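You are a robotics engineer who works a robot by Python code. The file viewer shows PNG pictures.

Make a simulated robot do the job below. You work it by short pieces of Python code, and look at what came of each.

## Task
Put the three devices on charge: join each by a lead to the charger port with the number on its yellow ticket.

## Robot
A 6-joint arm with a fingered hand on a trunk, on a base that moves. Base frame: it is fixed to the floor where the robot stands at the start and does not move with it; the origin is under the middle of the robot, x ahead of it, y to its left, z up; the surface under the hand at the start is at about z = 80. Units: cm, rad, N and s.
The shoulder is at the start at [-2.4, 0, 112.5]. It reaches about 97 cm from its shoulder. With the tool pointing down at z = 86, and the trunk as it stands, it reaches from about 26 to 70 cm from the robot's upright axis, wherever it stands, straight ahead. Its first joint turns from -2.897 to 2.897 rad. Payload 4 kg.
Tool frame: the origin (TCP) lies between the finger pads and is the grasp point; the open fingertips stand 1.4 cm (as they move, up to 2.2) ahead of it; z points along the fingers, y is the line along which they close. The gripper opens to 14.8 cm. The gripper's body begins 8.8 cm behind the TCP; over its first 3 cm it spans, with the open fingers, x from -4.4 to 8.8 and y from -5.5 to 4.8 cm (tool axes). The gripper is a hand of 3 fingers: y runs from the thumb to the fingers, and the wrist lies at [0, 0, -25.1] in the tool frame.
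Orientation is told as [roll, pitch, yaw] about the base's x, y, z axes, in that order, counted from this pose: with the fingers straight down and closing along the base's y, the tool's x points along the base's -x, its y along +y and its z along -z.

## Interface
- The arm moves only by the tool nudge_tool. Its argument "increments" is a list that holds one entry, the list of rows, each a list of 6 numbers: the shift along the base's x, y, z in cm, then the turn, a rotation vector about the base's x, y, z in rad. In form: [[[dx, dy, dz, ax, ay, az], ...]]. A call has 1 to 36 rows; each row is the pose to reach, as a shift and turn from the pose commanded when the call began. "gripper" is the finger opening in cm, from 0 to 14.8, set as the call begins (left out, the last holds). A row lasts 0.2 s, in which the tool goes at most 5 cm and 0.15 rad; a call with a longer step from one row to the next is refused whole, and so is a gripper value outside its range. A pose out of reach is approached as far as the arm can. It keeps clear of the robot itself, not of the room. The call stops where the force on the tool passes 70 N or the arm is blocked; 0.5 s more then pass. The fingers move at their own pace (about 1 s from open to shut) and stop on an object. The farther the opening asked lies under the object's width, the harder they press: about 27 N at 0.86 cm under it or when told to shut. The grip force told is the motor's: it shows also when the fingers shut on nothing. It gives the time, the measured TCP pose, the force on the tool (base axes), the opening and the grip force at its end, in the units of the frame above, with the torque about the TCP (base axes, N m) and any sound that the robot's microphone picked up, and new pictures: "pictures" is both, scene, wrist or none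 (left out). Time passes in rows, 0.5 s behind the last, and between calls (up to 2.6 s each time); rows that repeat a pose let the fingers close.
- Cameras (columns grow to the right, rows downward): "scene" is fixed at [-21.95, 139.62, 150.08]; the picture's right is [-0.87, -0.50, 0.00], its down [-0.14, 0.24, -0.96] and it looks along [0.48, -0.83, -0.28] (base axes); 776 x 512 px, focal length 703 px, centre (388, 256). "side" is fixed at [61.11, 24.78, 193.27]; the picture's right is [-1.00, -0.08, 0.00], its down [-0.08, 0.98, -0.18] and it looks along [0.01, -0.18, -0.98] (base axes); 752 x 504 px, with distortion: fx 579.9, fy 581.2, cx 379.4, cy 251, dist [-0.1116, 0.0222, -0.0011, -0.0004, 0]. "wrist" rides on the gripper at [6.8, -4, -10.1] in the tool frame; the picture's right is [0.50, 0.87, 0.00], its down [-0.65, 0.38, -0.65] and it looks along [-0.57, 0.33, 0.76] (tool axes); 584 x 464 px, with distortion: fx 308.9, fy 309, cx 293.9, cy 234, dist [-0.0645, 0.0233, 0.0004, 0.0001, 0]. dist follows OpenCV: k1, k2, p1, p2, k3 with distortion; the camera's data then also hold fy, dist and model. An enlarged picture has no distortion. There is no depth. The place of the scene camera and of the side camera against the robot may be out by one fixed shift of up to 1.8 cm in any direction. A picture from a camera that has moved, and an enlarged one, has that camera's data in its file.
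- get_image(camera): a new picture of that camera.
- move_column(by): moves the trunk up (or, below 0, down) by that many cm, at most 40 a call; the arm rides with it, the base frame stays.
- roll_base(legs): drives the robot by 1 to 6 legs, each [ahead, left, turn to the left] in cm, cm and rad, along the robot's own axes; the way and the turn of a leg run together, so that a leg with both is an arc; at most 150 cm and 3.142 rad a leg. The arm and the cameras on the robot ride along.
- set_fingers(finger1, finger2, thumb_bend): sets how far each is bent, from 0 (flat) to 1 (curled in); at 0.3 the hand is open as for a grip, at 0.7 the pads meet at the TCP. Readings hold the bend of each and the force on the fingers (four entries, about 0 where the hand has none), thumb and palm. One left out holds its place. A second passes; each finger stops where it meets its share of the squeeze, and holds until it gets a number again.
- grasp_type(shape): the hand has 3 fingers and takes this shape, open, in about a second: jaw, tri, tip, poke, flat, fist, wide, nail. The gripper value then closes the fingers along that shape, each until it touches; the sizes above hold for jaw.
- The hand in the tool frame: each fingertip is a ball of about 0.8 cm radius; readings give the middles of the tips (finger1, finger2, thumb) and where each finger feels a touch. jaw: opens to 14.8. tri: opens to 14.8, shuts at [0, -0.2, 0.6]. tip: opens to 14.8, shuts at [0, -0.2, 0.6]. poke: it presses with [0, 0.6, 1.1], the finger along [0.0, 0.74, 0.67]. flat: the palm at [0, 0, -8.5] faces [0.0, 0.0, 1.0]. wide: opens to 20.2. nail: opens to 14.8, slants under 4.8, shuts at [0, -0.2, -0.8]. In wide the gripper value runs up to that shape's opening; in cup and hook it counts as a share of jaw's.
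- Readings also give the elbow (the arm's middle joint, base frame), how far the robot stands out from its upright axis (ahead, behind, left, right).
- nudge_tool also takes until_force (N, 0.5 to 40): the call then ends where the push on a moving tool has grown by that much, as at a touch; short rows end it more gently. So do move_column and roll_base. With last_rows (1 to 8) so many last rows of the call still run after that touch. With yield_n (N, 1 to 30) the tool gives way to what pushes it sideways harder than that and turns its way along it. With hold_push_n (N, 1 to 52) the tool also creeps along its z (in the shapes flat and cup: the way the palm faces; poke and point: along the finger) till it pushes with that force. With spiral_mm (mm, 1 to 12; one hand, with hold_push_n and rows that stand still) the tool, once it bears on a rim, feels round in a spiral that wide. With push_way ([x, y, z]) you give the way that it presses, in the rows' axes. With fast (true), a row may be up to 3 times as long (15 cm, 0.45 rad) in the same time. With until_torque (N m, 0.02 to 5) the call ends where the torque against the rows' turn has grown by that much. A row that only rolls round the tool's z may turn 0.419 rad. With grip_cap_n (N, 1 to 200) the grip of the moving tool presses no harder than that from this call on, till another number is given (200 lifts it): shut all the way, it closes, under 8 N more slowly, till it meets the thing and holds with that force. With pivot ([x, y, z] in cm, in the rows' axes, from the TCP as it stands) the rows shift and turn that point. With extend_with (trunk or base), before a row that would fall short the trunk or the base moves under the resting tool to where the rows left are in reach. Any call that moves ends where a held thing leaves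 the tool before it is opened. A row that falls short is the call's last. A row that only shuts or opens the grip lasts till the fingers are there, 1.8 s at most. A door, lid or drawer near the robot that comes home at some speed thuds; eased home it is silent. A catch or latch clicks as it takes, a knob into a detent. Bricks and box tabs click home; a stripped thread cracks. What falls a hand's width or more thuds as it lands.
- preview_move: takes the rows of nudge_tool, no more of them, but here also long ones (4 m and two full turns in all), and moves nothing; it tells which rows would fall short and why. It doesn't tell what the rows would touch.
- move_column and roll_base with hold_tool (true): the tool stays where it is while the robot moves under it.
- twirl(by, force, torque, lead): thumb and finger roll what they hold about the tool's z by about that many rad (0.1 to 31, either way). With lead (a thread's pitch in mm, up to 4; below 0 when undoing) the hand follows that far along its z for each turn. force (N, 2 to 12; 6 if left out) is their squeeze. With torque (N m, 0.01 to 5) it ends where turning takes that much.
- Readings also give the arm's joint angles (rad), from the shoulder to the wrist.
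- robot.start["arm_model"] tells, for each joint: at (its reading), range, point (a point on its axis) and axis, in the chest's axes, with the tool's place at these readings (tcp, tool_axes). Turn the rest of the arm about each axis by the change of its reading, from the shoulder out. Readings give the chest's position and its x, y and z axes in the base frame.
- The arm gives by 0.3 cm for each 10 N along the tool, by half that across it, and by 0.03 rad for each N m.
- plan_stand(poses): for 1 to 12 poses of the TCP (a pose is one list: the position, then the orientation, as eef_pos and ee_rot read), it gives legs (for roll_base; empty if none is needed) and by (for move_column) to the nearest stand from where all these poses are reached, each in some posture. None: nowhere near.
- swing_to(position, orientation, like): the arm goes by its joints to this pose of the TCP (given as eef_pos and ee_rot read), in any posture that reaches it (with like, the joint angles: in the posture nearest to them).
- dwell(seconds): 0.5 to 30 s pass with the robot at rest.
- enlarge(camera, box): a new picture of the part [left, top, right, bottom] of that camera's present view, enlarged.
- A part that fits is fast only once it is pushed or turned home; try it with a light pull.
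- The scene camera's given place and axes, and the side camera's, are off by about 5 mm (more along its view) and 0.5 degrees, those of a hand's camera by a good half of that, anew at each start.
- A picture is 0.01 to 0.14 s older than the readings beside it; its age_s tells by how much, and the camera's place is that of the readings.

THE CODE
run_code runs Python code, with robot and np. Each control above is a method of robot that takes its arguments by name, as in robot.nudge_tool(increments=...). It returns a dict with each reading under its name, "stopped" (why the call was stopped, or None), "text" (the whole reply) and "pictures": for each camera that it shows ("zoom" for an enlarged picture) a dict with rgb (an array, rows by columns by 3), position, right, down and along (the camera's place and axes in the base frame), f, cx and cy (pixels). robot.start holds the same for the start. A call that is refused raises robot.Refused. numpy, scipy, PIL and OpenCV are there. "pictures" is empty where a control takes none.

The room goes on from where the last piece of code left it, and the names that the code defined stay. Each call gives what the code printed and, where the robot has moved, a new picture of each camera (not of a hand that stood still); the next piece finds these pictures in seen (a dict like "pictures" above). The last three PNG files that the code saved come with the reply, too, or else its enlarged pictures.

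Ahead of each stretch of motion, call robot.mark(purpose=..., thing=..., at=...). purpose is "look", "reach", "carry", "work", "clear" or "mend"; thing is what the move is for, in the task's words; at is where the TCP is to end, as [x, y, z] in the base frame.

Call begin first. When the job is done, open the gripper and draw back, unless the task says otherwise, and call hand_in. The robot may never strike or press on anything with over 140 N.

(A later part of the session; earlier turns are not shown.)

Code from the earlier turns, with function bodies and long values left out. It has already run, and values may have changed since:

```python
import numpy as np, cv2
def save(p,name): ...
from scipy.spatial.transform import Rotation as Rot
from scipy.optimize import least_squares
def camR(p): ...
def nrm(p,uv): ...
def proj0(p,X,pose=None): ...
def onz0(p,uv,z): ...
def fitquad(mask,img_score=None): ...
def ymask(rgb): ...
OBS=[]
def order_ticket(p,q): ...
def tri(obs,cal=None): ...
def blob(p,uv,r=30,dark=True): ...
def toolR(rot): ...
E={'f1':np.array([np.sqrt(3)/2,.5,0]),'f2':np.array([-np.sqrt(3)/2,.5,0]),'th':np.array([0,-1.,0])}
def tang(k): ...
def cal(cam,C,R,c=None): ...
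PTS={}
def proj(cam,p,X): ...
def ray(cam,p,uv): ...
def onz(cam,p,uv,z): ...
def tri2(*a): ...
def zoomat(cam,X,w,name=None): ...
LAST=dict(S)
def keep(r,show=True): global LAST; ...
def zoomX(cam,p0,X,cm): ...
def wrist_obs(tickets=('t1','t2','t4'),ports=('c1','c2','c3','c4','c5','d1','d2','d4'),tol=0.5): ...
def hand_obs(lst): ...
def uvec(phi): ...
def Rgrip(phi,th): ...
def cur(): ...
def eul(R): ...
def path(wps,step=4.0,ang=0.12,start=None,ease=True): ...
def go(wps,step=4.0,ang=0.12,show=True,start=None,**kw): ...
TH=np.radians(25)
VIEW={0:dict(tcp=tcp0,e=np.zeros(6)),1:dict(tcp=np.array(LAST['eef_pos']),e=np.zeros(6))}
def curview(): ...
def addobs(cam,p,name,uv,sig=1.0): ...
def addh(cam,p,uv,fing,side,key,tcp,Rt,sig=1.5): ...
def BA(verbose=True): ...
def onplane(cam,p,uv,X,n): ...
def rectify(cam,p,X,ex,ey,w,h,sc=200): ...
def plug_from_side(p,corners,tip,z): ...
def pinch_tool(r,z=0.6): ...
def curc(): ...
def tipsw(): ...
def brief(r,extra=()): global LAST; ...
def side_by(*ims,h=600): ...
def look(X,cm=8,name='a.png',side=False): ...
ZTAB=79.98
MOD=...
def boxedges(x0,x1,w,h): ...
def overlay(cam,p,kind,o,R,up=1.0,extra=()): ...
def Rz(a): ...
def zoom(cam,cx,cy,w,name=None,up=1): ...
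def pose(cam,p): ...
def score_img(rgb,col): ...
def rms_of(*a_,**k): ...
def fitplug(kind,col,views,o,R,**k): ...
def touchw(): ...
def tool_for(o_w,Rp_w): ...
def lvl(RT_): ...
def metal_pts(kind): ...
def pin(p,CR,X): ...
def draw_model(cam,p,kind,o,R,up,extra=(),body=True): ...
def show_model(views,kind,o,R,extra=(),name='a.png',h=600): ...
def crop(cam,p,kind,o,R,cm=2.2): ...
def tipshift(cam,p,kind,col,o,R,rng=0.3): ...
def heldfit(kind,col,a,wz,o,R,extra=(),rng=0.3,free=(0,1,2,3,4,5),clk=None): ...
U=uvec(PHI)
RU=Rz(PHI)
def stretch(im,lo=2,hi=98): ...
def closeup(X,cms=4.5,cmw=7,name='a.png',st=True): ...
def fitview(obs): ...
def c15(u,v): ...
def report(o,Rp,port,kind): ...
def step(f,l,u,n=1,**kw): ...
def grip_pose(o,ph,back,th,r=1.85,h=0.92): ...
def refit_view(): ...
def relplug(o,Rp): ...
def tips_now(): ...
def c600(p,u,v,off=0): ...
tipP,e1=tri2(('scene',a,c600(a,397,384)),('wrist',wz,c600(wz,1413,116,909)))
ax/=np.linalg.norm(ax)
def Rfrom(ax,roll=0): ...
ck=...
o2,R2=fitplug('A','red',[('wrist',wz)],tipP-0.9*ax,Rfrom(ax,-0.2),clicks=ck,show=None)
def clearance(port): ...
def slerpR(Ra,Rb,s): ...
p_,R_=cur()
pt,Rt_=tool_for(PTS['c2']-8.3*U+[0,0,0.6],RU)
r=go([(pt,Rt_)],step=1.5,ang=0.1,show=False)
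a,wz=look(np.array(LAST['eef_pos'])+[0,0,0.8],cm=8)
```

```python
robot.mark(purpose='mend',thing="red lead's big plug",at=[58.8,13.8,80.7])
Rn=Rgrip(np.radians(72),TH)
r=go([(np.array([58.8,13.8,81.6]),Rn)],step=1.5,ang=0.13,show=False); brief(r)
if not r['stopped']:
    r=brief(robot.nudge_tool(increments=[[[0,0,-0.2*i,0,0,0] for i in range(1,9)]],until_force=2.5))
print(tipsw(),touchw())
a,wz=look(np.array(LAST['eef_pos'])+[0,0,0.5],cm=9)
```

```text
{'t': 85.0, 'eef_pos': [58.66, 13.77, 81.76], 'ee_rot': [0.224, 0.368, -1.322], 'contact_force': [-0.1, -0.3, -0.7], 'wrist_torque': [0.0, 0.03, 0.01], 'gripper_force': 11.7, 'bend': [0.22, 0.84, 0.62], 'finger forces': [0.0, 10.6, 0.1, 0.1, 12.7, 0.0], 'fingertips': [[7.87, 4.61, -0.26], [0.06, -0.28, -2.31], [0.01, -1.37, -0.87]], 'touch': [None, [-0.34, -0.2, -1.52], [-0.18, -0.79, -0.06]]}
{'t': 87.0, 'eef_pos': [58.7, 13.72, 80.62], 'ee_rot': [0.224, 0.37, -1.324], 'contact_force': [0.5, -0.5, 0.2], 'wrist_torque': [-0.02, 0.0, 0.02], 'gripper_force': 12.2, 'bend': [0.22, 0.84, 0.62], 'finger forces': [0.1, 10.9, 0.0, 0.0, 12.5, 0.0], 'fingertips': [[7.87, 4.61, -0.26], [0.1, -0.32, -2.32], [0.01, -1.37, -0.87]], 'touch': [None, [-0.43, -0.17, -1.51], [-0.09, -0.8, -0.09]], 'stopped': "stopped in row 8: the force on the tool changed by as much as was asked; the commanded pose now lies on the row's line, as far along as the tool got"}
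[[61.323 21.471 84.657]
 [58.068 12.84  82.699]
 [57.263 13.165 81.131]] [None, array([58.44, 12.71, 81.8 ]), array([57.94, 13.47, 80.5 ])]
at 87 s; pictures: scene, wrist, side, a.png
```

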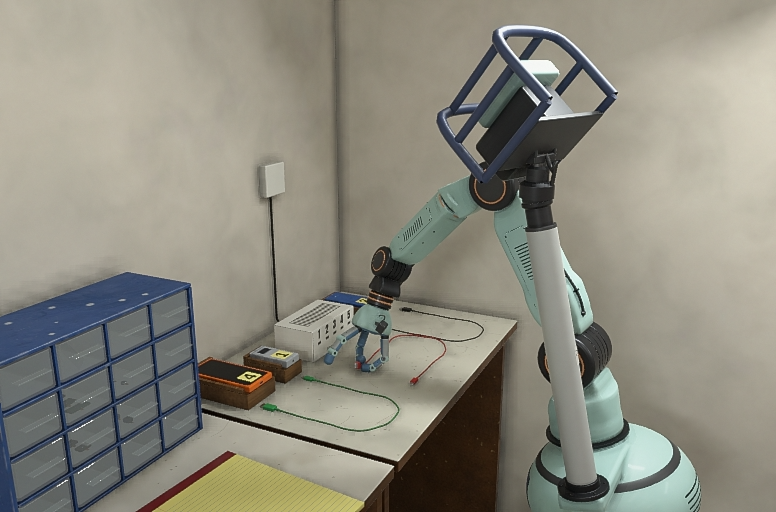

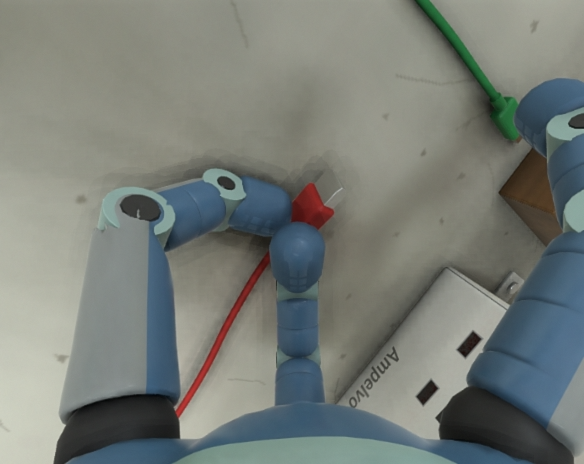

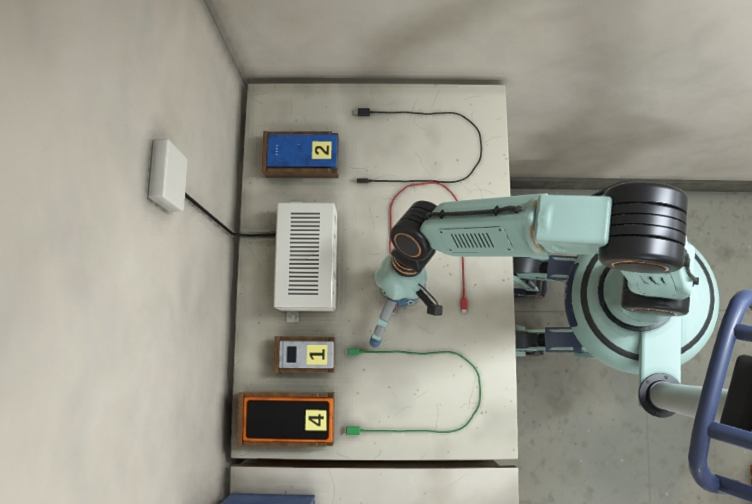

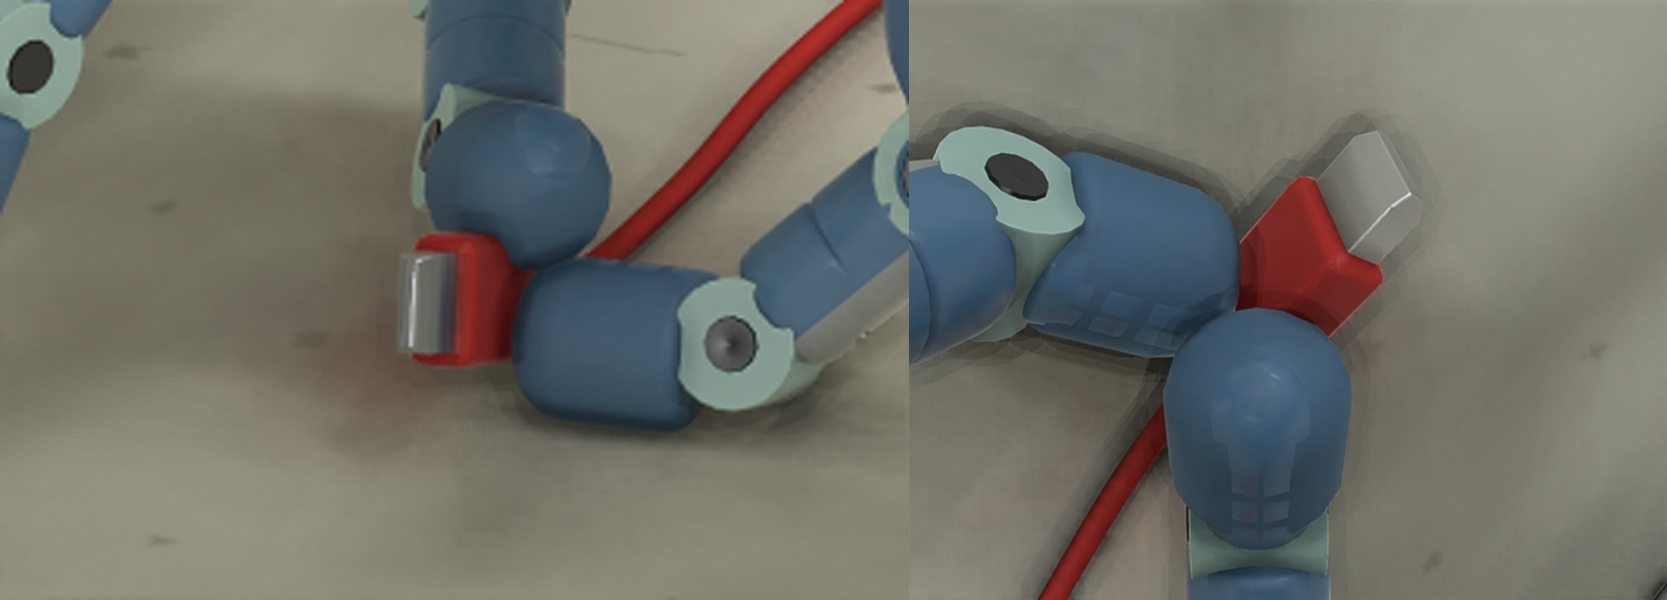

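```python
r=brief(robot.nudge_tool(increments=[[[0,0,z,0,0,0] for z in (0.05,0.15,0.3,0.5,0.8,1.1,1.4,1.6,1.7)]],gripper=2.8,grip_cap_n=11))
```

```text
{'t': 89.2, 'eef_pos': [58.61, 13.65, 82.13], 'ee_rot': [0.224, 0.37, -1.324], 'contact_force': [0.1, 0.6, 0.6], 'wrist_torque': [0.0, -0.02, -0.01], 'gripper_force': 0.1, 'bend': [0.68, 0.69, 0.56], 'finger forces': [0.1, 0.0, 0.0, 0.0, 0.0, 0.1], 'fingertips': [[1.88, 1.07, -0.91], [-1.82, 0.96, -0.85], [0.05, -2.12, -0.86]]}
at 89 s; pictures: scene, wrist, side
```

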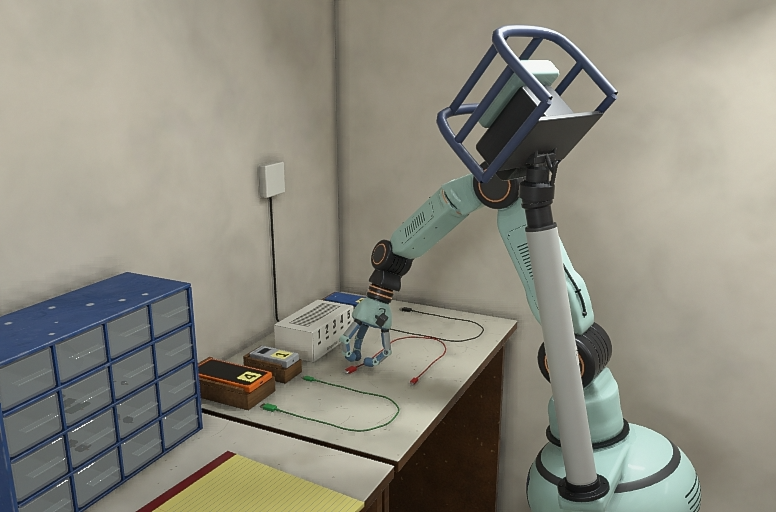

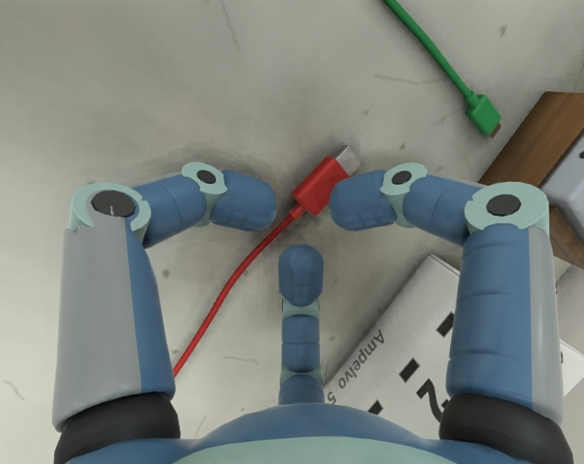

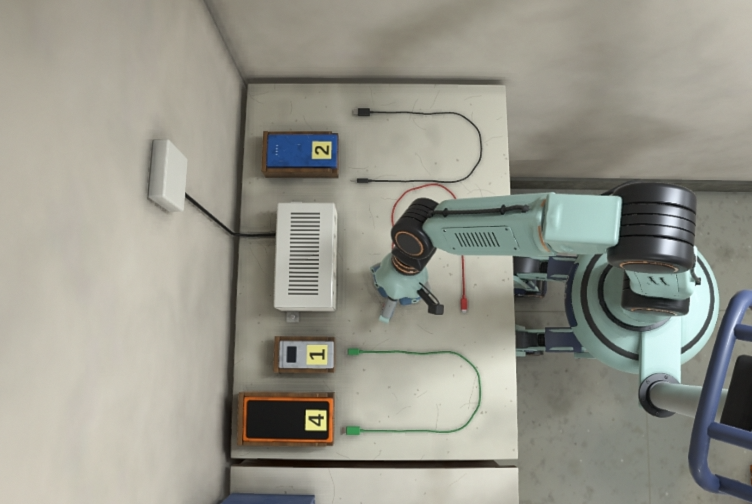

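```python
wrist_obs(tickets=(),ports=('c1','c2'),tol=0.7); refit_view()
a,wz=look([58.8,14.2,80.5],cm=9)
```

```text
[('c1', array([-0.15,  0.08]), np.float64(1.02)), ('c2', array([-0.1 ,  0.06]), np.float64(1.15))]
view e [-0.043  0.145  0.066  0.001 -0.     0.   ] res [ 0.017 -0.004 -0.016  0.001]
at 89 s; pictures: a.png
```

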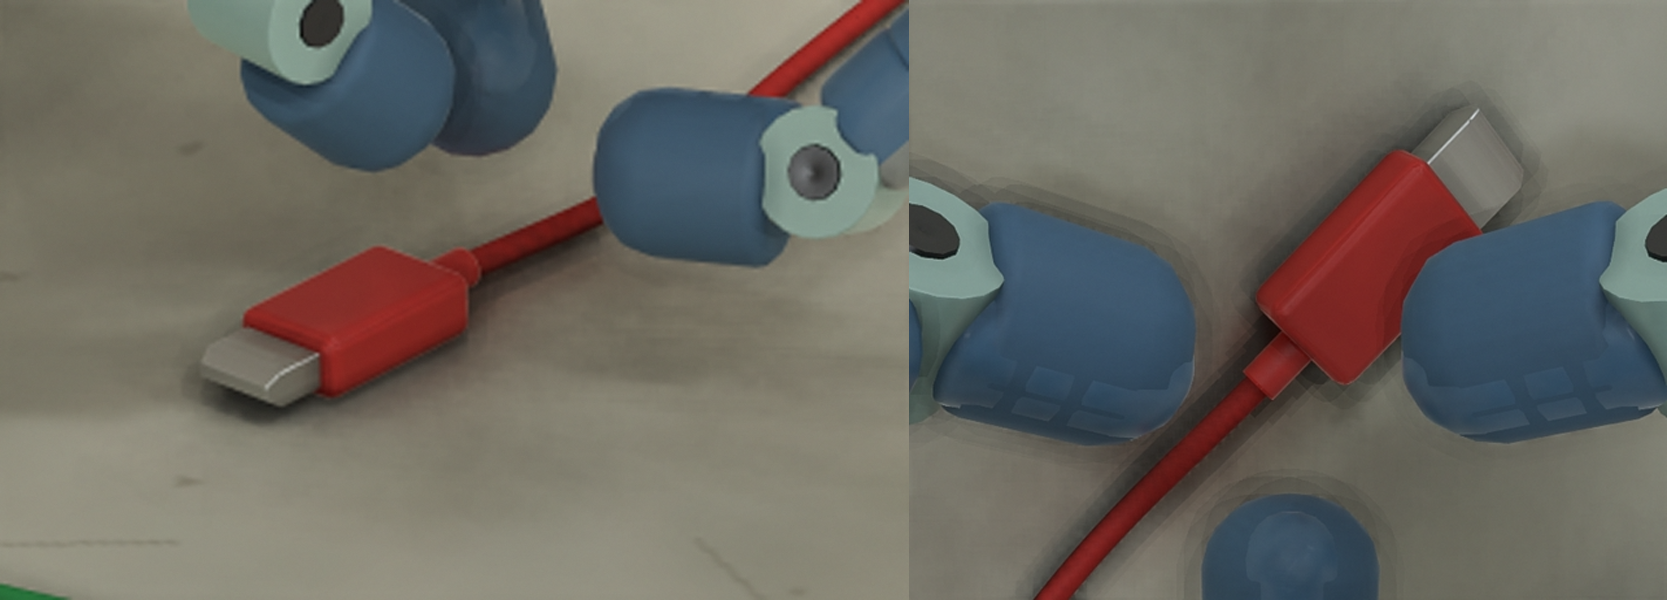

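```python
k=curview(); OBS[:]=[o_ for o_ in OBS if not(o_.get('view')==k and o_['name']=='c1')]; refit_view()
A_=onz('wrist',wz,[c600(wz,1452,192,909),c600(wz,1300,335,909)],ZTAB+0.7); ph=np.arctan2(*(A_[0]-A_[1])[1::-1]); o=np.r_[A_[0][:2],ZTAB+0.4]
o,Rp=fitplug('A','red',[('scene',a),('wrist',wz)],o,Rz(ph),free=(0,1,2,5),show=None)
ph=np.arctan2(Rp[1,0],Rp[0,0])
def descend(pg,Rg,over=0.75):
    p_,R_=curc(); h=p_[2]-pg[2]
    rows=path([(pg+[0,0,min(h,1.3)],Rg),(pg+[0,0,0.55],Rg)],step=0.45,ang=0.05,start=(p_,R_),ease=False)
    last=np.array(rows[-1])
    rows+= [list(last-[0,0,0.15*i,0,0,0]) for i in range(1,int((0.55+over)/0.15)+1)]
    return brief(robot.nudge_tool(increments=[rows],until_force=3))
pg,Rg=grip_pose(o,ph,1.9,TH); print(pg)
robot.mark(purpose='mend',thing="red lead's big plug",at=list(np.round(pg,2)))
r=descend(pg,Rg); T_=relplug(o,Rp); print(T_,touchw())
if r['stopped'] and T_[1:,2].max()<0.75 and abs(T_[1,1]+T_[2,1])<0.6:
    r=brief(robot.nudge_tool(increments=[[[0]*6]*5],gripper=0,hold_push_n=5,push_way=[0,0,-1]),('gripper_width',)); print(relplug(o,Rp),touchw())
a,wz=look(o-1.2*uvec(ph),cm=8)
```

```text
view e [ 0.036  0.1    0.015 -0.    -0.     0.001] res [ 0.002 -0.001]
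plug o [59.724 16.529 80.485] roll,pitch(+ = nose down),yaw [ 0.   0.  80.9] rms [(97, 0.02), (67, 0.013)]
[59.611 15.823 80.548]
{'t': 92.3, 'eef_pos': [59.72, 15.62, 80.54], 'ee_rot': [0.229, 0.367, -1.163], 'contact_force': [-0.4, 0.7, 2.3], 'wrist_torque': [-0.04, 0.02, 0.02], 'gripper_force': 0.0, 'bend': [0.68, 0.68, 0.56], 'finger forces': [0.0, 0.4, 0.1, 0.0, 1.5, 0.0], 'fingertips': [[1.92, 1.16, -0.81], [-1.91, 1.09, -0.78], [0.01, -2.17, -0.77]], 'touch': [None, [-2.45, 0.79, -0.19], [-0.4, -2.43, -0.02]], 'stopped': "stopped in row 13: the force on the tool changed by as much as was asked; the commanded pose now lies on the row's line, as far along as the tool got"}
[[ 0.803 -0.178  1.727]
 [-2.231 -2.038  0.31 ]
 [-2.197  1.746  0.299]] [None, array([61.35, 13.69, 80.  ]), array([57.62, 14.51, 79.9 ])]
{'t': 94.6, 'eef_pos': [59.7, 15.67, 80.49], 'ee_rot': [0.228, 0.367, -1.164], 'contact_force': [-0.4, -1.8, 2.8], 'mean force': [-0.02, 0.97, 4.77], 'wrist_torque': [0.03, 0.02, 0.01], 'gripper_force': 11.1, 'bend': [0.79, 0.71, 0.59], 'finger forces': [1.3, 7.4, 0.1, 0.1, 7.3, 0.0], 'fingertips': [[0.0, -0.02, -1.4], [-1.26, 1.11, -0.91], [0.01, -1.57, -0.88]], 'touch': [[-0.81, 0.13, -0.67], [-0.92, 0.54, -0.28], [-0.42, -1.12, -0.16]], 'gripper_width': 1.12}
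[[-1.444 -0.09   1.274]
 [-1.719 -1.701  0.615]
 [-1.923  1.255  0.478]] [array([60.07, 14.74, 80.84]), array([60.52, 14.93, 80.53]), array([58.81, 14.9 , 80.25])]
at 95 s; pictures: scene, wrist, side, a.png
```

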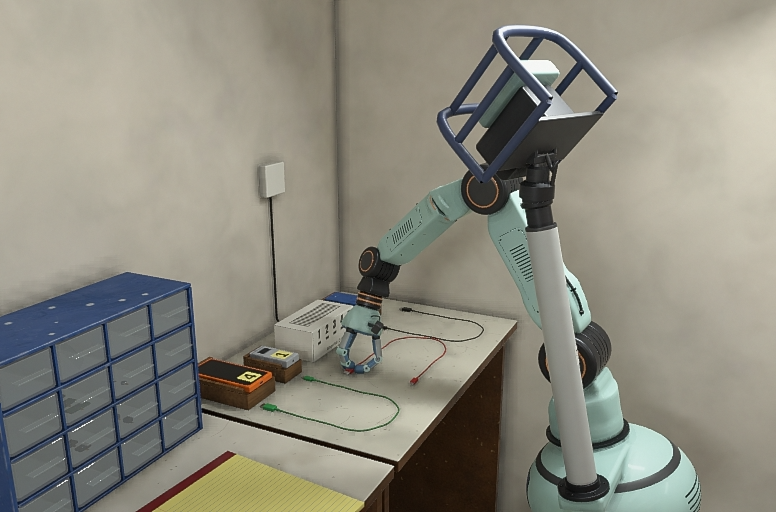

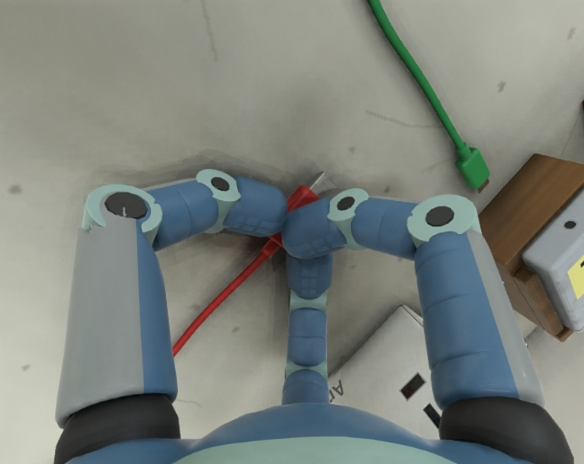

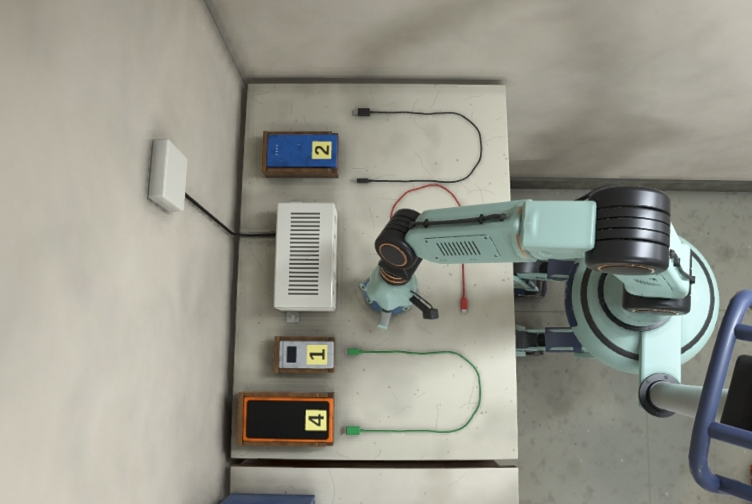

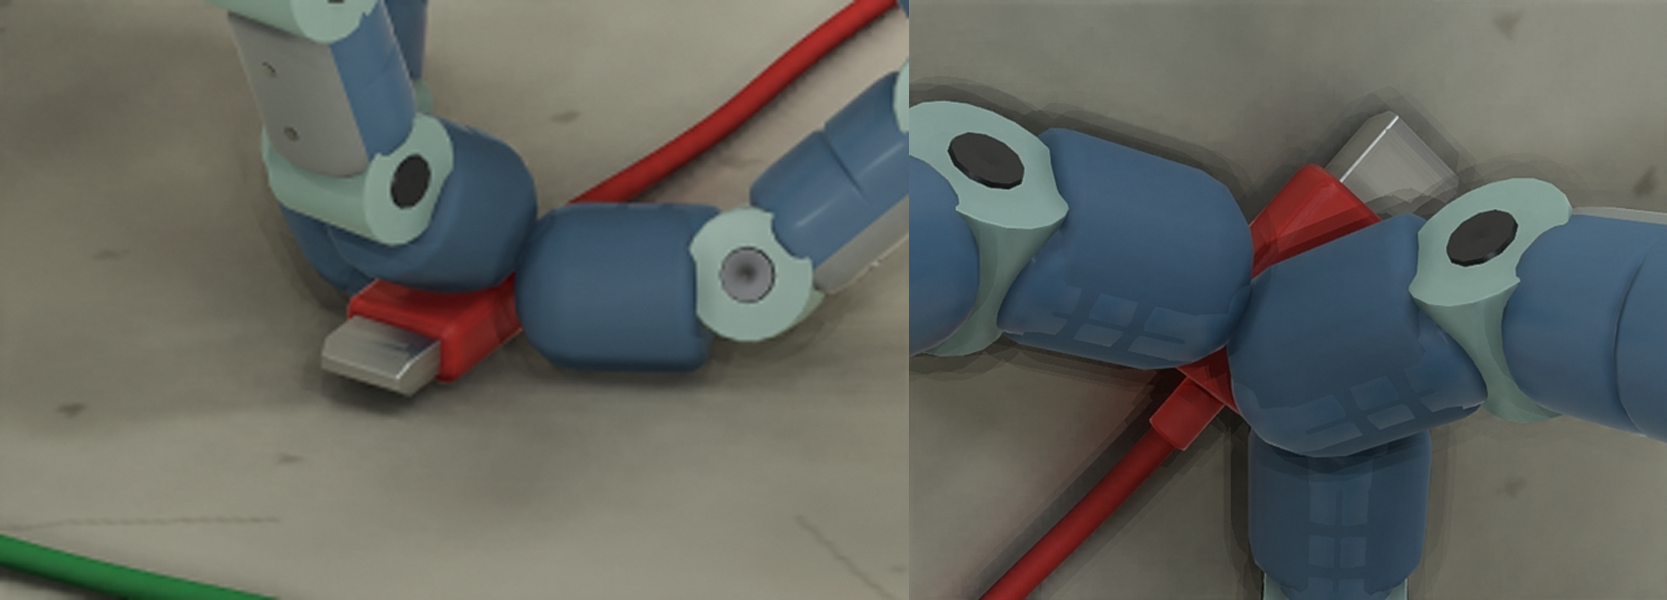

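```python
def spread(to=0.08,nmax=9):
    for i in range(nmax):
        r=robot.set_fingers(finger1=0.0); keep(r,False)
        print(r['t'],r['bend'],r['finger forces'],r['fingertips'],r['contact_force'])
        if r['bend'][0]<=to or min(r['finger forces'][1],r['finger forces'][4])<2: break
spread()
print(relplug(o,Rp))
a,wz=look(o-1.2*uvec(ph),cm=8)
```

```text
95.9 [0.71, 0.71, 0.59] [3.1, 9.1, 0.0, 0.0, 9.3, 0.0] [[1.26, 0.84, -0.7], [-1.22, 1.12, -0.73], [0.01, -1.57, -0.88]] [-0.6, -0.6, 3.4]
97.2 [0.53, 0.72, 0.59] [0.0, 10.2, 0.0, 0.1, 9.9, 0.1] [[3.49, 2.09, 0.05], [-1.23, 1.08, -0.95], [0.01, -1.57, -0.88]] [0.3, 0.4, 3.3]
98.5 [0.37, 0.72, 0.6] [0.1, 11.0, 0.1, 0.0, 11.0, 0.0] [[6.1, 3.47, 0.01], [-1.16, 1.14, -0.86], [-0.01, -1.68, -0.82]] [-0.3, -0.5, 3.1]
99.6 [0.29, 0.72, 0.58] [0.1, 9.7, 0.1, 0.1, 9.9, 0.0] [[7.24, 4.26, -0.21], [-1.16, 1.14, -0.86], [-0.05, -1.4, -0.91]] [-0.3, 0.4, 3.6]
100.5 [0.21, 0.72, 0.99] [0.1, 9.6, 0.0, 0.1, 9.7, 0.0] [[8.05, 4.75, -0.31], [-1.16, 1.14, -0.86], [-0.05, -1.4, -0.91]] [0.3, 0.8, 1.1]
101.4 [0.13, 0.72, 1.0] [0.0, 9.4, 0.0, 0.0, 9.6, 0.0] [[8.74, 5.12, -0.7], [-1.11, 1.1, -0.91], [-0.07, -1.42, -0.96]] [0.5, -0.5, 2.2]
102.3 [0.04, 0.71, 0.57] [0.1, 9.4, 0.0, 0.0, 9.6, 0.1] [[9.66, 5.5, -1.21], [-1.11, 1.1, -0.91], [-0.07, -1.42, -0.96]] [0.1, 0.3, 1.5]
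[[ 8.695  0.06   5.617]
 [-1.659 -1.535  0.547]
 [-2.006  1.167  0.432]]
at 102 s; pictures: scene, wrist, side, a.png
```

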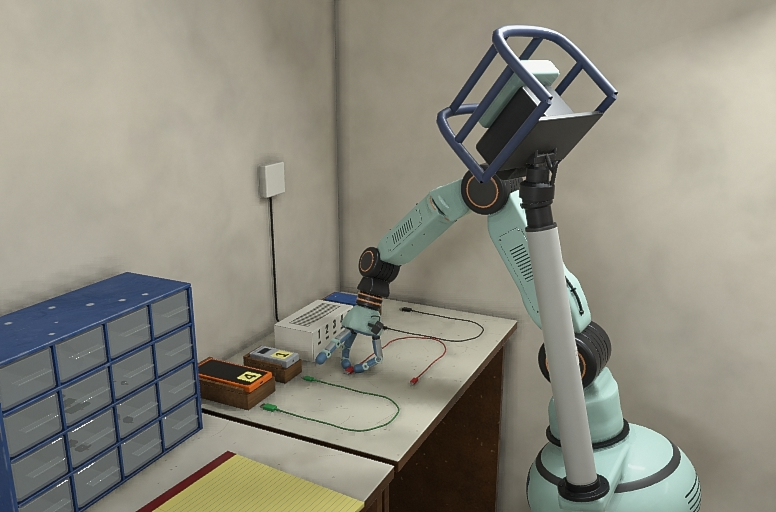

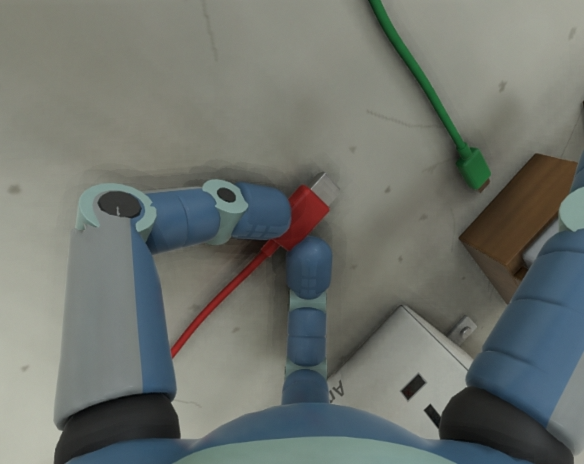

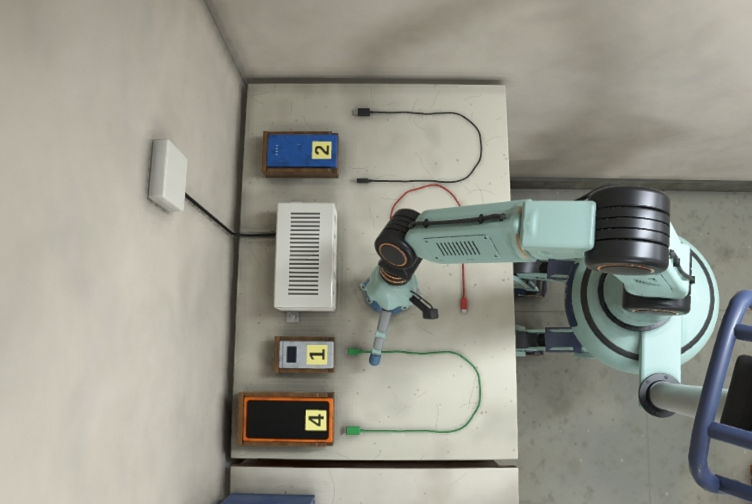

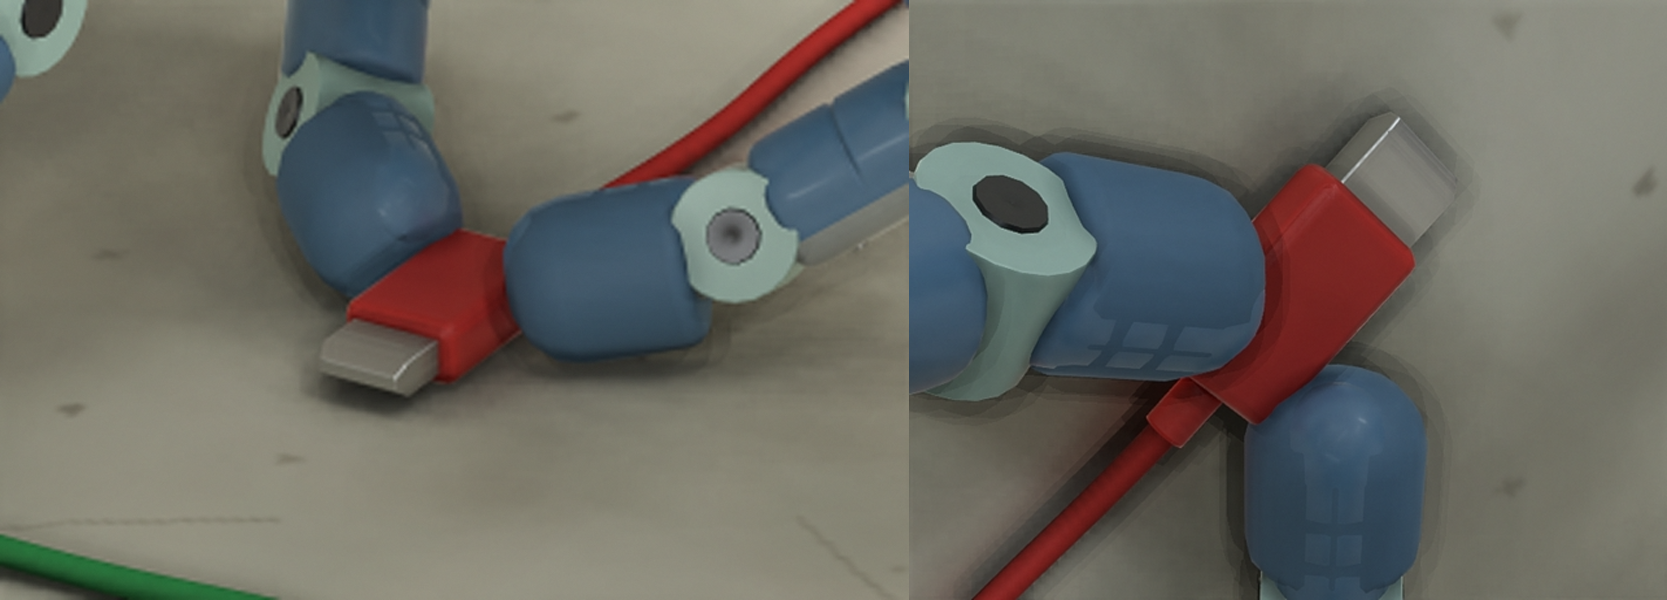

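```python
robot.mark(purpose='carry',thing="red lead's big plug",at=[68.0,9.6,84.3])
r=brief(robot.nudge_tool(increments=[[[0,0,z,0,0,0] for z in (0.2,0.6,1.3,2.2,3.1,3.9,4.3,4.5)]]))
wrist_obs(tickets=(),ports=('c1','c2'),tol=0.7); refit_view()
o2=o+[0,0,np.array(LAST['eef_pos'])[2]-80.55]
a,wz=look(o2-1.0*uvec(ph),cm=7)
o2,R2=fitplug('A','red',[('wrist',wz)],o2,Rz(ph+0.12),free=(0,1,5),show=None)
o2,R2=heldfit('A','red',a,wz,o2,R2)
```

```text
{'t': 104.2, 'eef_pos': [59.84, 15.75, 85.04], 'ee_rot': [0.229, 0.367, -1.163], 'contact_force': [0.3, 0.7, 0.4], 'wrist_torque': [-0.02, -0.01, -0.02], 'gripper_force': 8.0, 'bend': [0.03, 0.71, 0.57], 'finger forces': [0.0, 8.3, 0.0, 0.1, 8.0, 0.0], 'fingertips': [[9.56, 5.61, -1.12], [-1.15, 1.03, -0.9], [-0.06, -1.43, -0.8]], 'touch': [None, [-1.01, 0.43, -0.15], [-0.29, -1.06, -0.47]]}
[('c1', array([0.01, 0.05]), np.float64(1.15)), ('c2', array([ 0.17, -0.1 ]), np.float64(0.74))]
view e [-0.437  0.041  0.242 -0.001 -0.001 -0.002] res [ 0.053 -0.049 -0.057  0.046]
plug o [59.293 16.727 84.975] roll,pitch(+ = nose down),yaw [ 0.   0.  91.1] rms [(55, 0.005)]
plug o [55.846 16.085 90.554] roll,pitch(+ = nose down),yaw [53.3  3.7 68.3] rms [(121, 0.041)]
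scene shift [ 0.014 -0.028] misfit px [array([0.2, 0.1]), array([0.2, 0.1])] o [59.521 16.8   85.184]
at 104 s; pictures: scene, wrist, side, a.png
```

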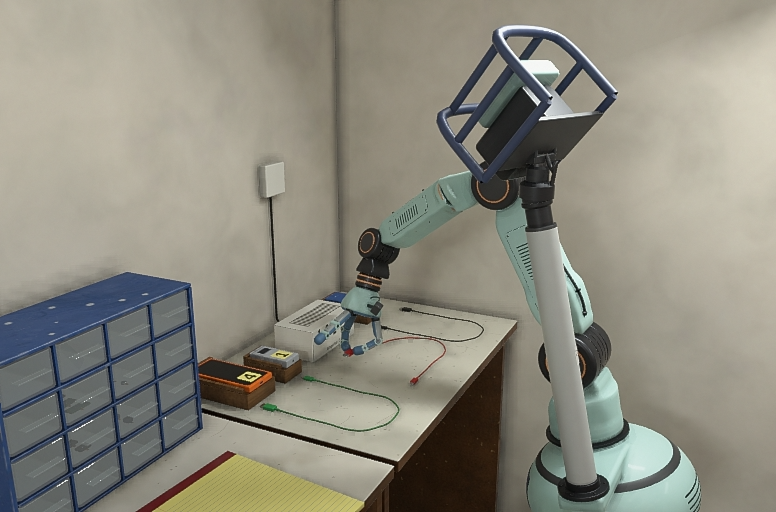

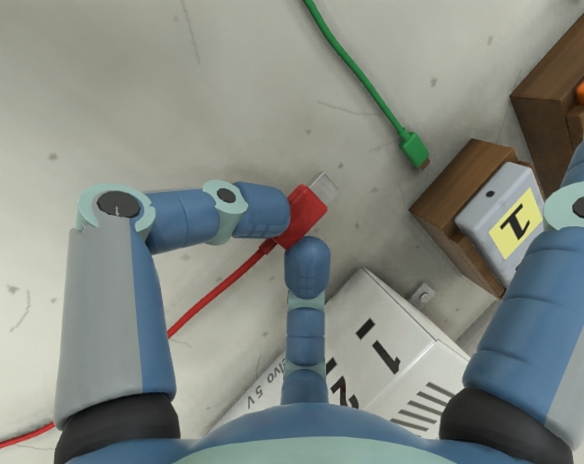

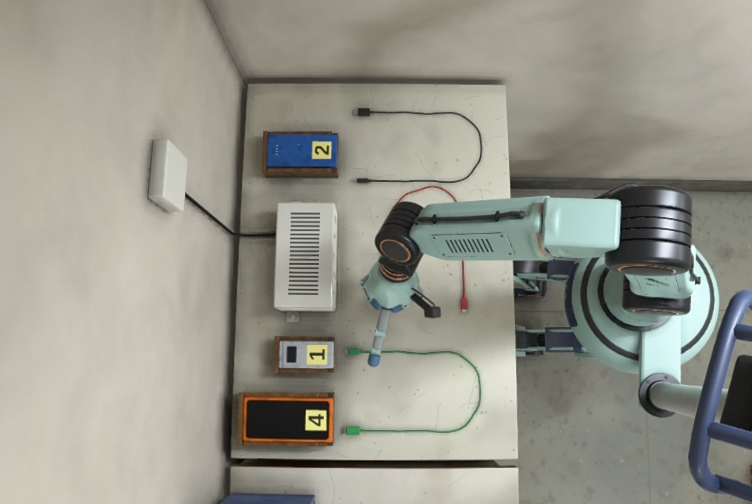

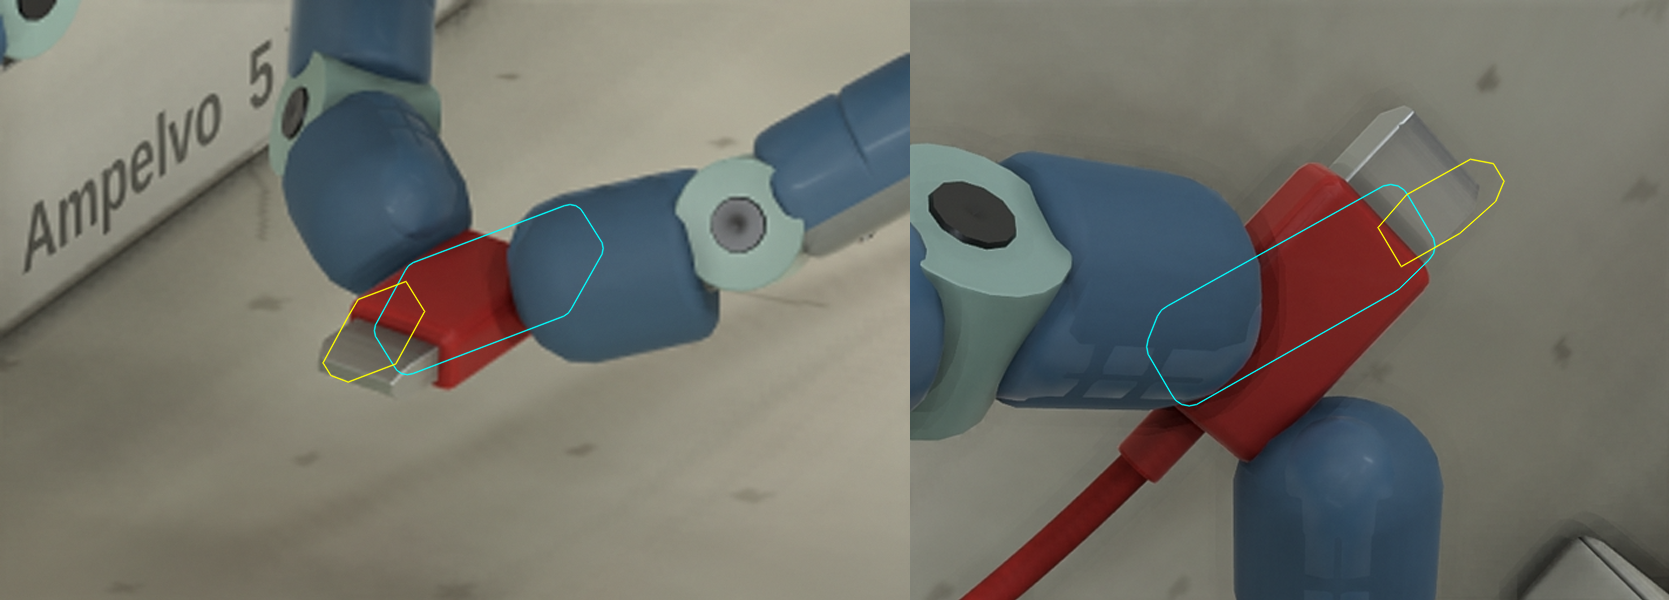

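```python
k=curview(); OBS[:]=[o_ for o_ in OBS if not(o_.get('view')==k and o_['name']=='c2')]
wrist_obs(tickets=(),ports=('d1',),tol=0.7); refit_view()
def sdpoly(q,pts):
    h=cv2.convexHull(q.astype(np.float32),returnPoints=False).ravel(); q=q[h]
    e=np.roll(q,-1,0)-q; d=pts[:,None]-q[None]
    t=np.clip((d*e).sum(2)/((e*e).sum(1)+1e-9),0,1); dist=np.linalg.norm(d-t[...,None]*e,axis=2).min(1)
    cr=e[None,:,0]*d[...,1]-e[None,:,1]*d[...,0]
    return np.where((cr>=0).all(1)|(cr<=0).all(1),-dist,dist)
def contour_pts(p,col):
    mask,fing=score_img(p['rgb'],col)
    mask=cv2.morphologyEx(mask.astype(np.uint8),cv2.MORPH_CLOSE,np.ones((7,7)))
    cs,_=cv2.findContours(mask,cv2.RETR_EXTERNAL,cv2.CHAIN_APPROX_NONE)
    cs=[c.reshape(-1,2) for c in cs if len(c)>60]
    if not cs: return np.zeros((0,2))
    pts=np.vstack(cs); g=cv2.GaussianBlur(mask.astype(np.float32),(0,0),3); gy,gx=np.gradient(g)
    n=-np.c_[gx[pts[:,1],pts[:,0]],gy[pts[:,1],pts[:,0]]]; n/=np.linalg.norm(n,axis=1,keepdims=True)+1e-9
    H,W=mask.shape; r=cv2.GaussianBlur(p['rgb'].astype(np.float32),(0,0),1.2); ok=(pts[:,0]>2)&(pts[:,1]>2)&(pts[:,0]<W-3)&(pts[:,1]<H-3)
    for s in (6,10):
        q=np.clip(np.round(pts+s*n).astype(int),0,[W-1,H-1]); c=r[q[:,1],q[:,0]]
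        ok&=(c[:,2]<c[:,1]+1.5)&(c[:,1]<c[:,0]+(6 if col!='green' else 12))&(c.max(1)>45)
    return (pts+0.5*n)[ok][::2]
def fit2(kind,col,views,o,R,sp=0.3,sa=(6,6,10),clicks=(),metal=(),verbose=True):
    m=MOD[kind]; rad=m['rad']
    inner=np.array([[x,y,z] for x in (-m['L']+rad,-rad) for y in (-m['w']+rad,m['w']-rad) for z in (-m['h']+rad,m['h']-rad)])
    mp=metal_pts(kind); rel=np.array([[x,y,z] for x in (-m['L'],-m['L']-4) for y in (-.3,.3) for z in (-.3,.3)])
    data=[(p,pose(cam,p),contour_pts(p,col)) for cam,p in views]
    sig=np.r_[np.ones(3)*sp,np.radians(sa),np.ones(len(data))*0.015]
    cen=np.array([-m['L']/2,0,0])
    def mk(x):
        RR=R@Rot.from_rotvec(x[3:6]).as_matrix(); return o+R@cen+R@x[:3]-RR@cen,RR
    def sil(x,i,pts):
        oo,RR=mk(x); p,CR,_=data[i]; q,d=pin(p,CR,oo+inner@RR.T); return sdpoly(q,pts)*d/p['f']-rad-x[6+i]
    x=np.zeros(len(sig))
    for fs in (0.25,0.15,0.08,0.05,0.03,0.02,0.02):
        oo,RR=mk(x); W=[]
        for i,(p,CR,pts) in enumerate(data):
            if len(pts)==0: W.append(None); continue
            e=sil(x,i,pts); kk=pin(p,CR,oo[None])[1]/p['f']
            s=(abs(e)<3.5*fs)&(sdpoly(pin(p,CR,oo+rel@RR.T)[0],pts)*kk>0.04)&(sdpoly(pin(p,CR,oo+mp@RR.T)[0],pts)*kk>0.05)
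            W.append((pts[s],1/np.sqrt(1+(e[s]/fs)**2)/(2.5*fs)) if s.sum()>3 else None)
        def res(x):
            oo,RR=mk(x); out=[x/sig]
            for i,w in enumerate(W):
                if w is not None: out.append(sil(x,i,w[0])*w[1])
            for cam,p,X,uv in clicks:
                q,d=pin(p,pose(cam,p),(oo+RR@np.array(X,float))[None]); out.append((q[0]-uv)*d/p['f']/0.02)
            return np.concatenate(out)
        so=least_squares(res,x,x_scale=sig); x=so.x
    oo,RR=mk(x); sd_=np.sqrt(np.diag(np.linalg.pinv(so.jac.T@so.jac)))
    if verbose: print('plug o',np.round(oo,3),'rpy',np.round(Rot.from_matrix(RR).as_euler('xyz',degrees=True),1),'sd',np.round(sd_[:3],2),np.round(np.degrees(sd_[3:6]),1),'n,rms',[(len(w[0]),round(float(np.sqrt(np.mean(sil(x,i,w[0])**2))),3)) for i,w in enumerate(W) if w is not None],'clk',np.round(so.fun[len(so.fun)-2*len(clicks):]*0.02,2))
    return oo,RR
o2=o+[-0.15,0.15,np.array(LAST['eef_pos'])[2]-80.55]
o2,R2=fit2('A','red',[('scene',a),('wrist',wz)],o2,Rz(ph+0.17)); show_model([('scene',a),('wrist',wz)],'A',o2,R2)
print(relplug(o2,R2))
```

```text
[('d1', array([ 0.09, -0.09]), np.float64(1.26))]
view e [-0.119  0.046  0.032  0.    -0.     0.   ] res [-0.003  0.003  0.002 -0.005]
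plug o [59.596 16.742 84.791] rpy [-2.1  1.8 89.8] sd [0.02 0.02 0.02] [2.2 1.1 1.2] n,rms [(56, 0.01), (82, 0.007)] clk []
[[ 8.353 -1.892  6.114]
 [-2.001 -1.481  0.789]
 [-1.798  1.202  0.674]]
at 104 s; pictures: a.png
```

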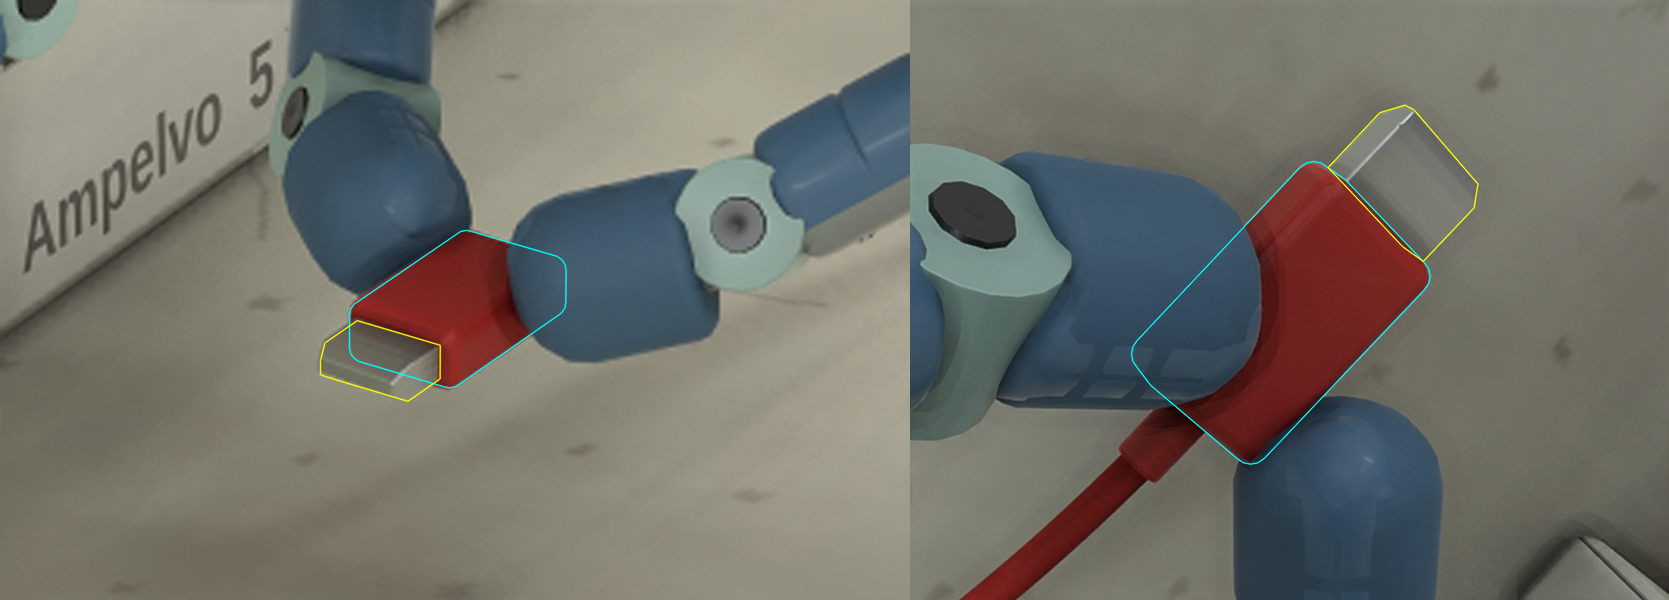

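```python
p_,R_=curc(); oT=R_.T@(o2-p_); RT=R_.T@R2
def carry_to(port,kind,gap=0.6,via=(),step=2.0,ang=0.11):
    p_,R_=curc(); l=MOD[kind]['l']
    pt,Rt_=tool_for(PTS[port]-(l+gap)*U,RU)
    wps=[]
    for X,s in via:
        Rs=slerpR(R_,Rt_,s); wps.append((np.array(X)-Rs@oT,Rs))
    wps+=[(pt-1.8*U+[0,0,0.15],Rt_),(pt,Rt_)]
    rows=path(wps,step,ang,start=(p_,R_)); print('rows',len(rows))
    return brief(robot.nudge_tool(increments=[rows]),('joint angles',))
r=carry_to('c2','A',via=[((62.5,11.5,84.9),0.6)])
a,wz=closeup(PTS['c2']-1.8*U,cms=6.5,cmw=7.5)
```

```text
rows 17
{'t': 108.1, 'eef_pos': [67.41, 9.17, 84.25], 'ee_rot': [0.205, 0.412, -2.659], 'contact_force': [0.0, -1.2, -0.3], 'wrist_torque': [0.01, 0.02, 0.01], 'gripper_force': 7.9, 'bend': [0.03, 0.76, 0.57], 'finger forces': [0.0, 7.0, 0.1, 0.0, 8.3, 0.0], 'fingertips': [[9.56, 5.61, -1.12], [-0.59, 0.7, -1.39], [0.01, -1.66, -0.7]], 'touch': [None, [-0.39, -0.08, -0.68], [0.03, -1.38, 0.09]], 'joint angles': [-0.054, 0.127, 0.0, 1.909, -0.082, 0.422, 1.246]}
at 108 s; pictures: scene, wrist, side, s.png, w.png
```

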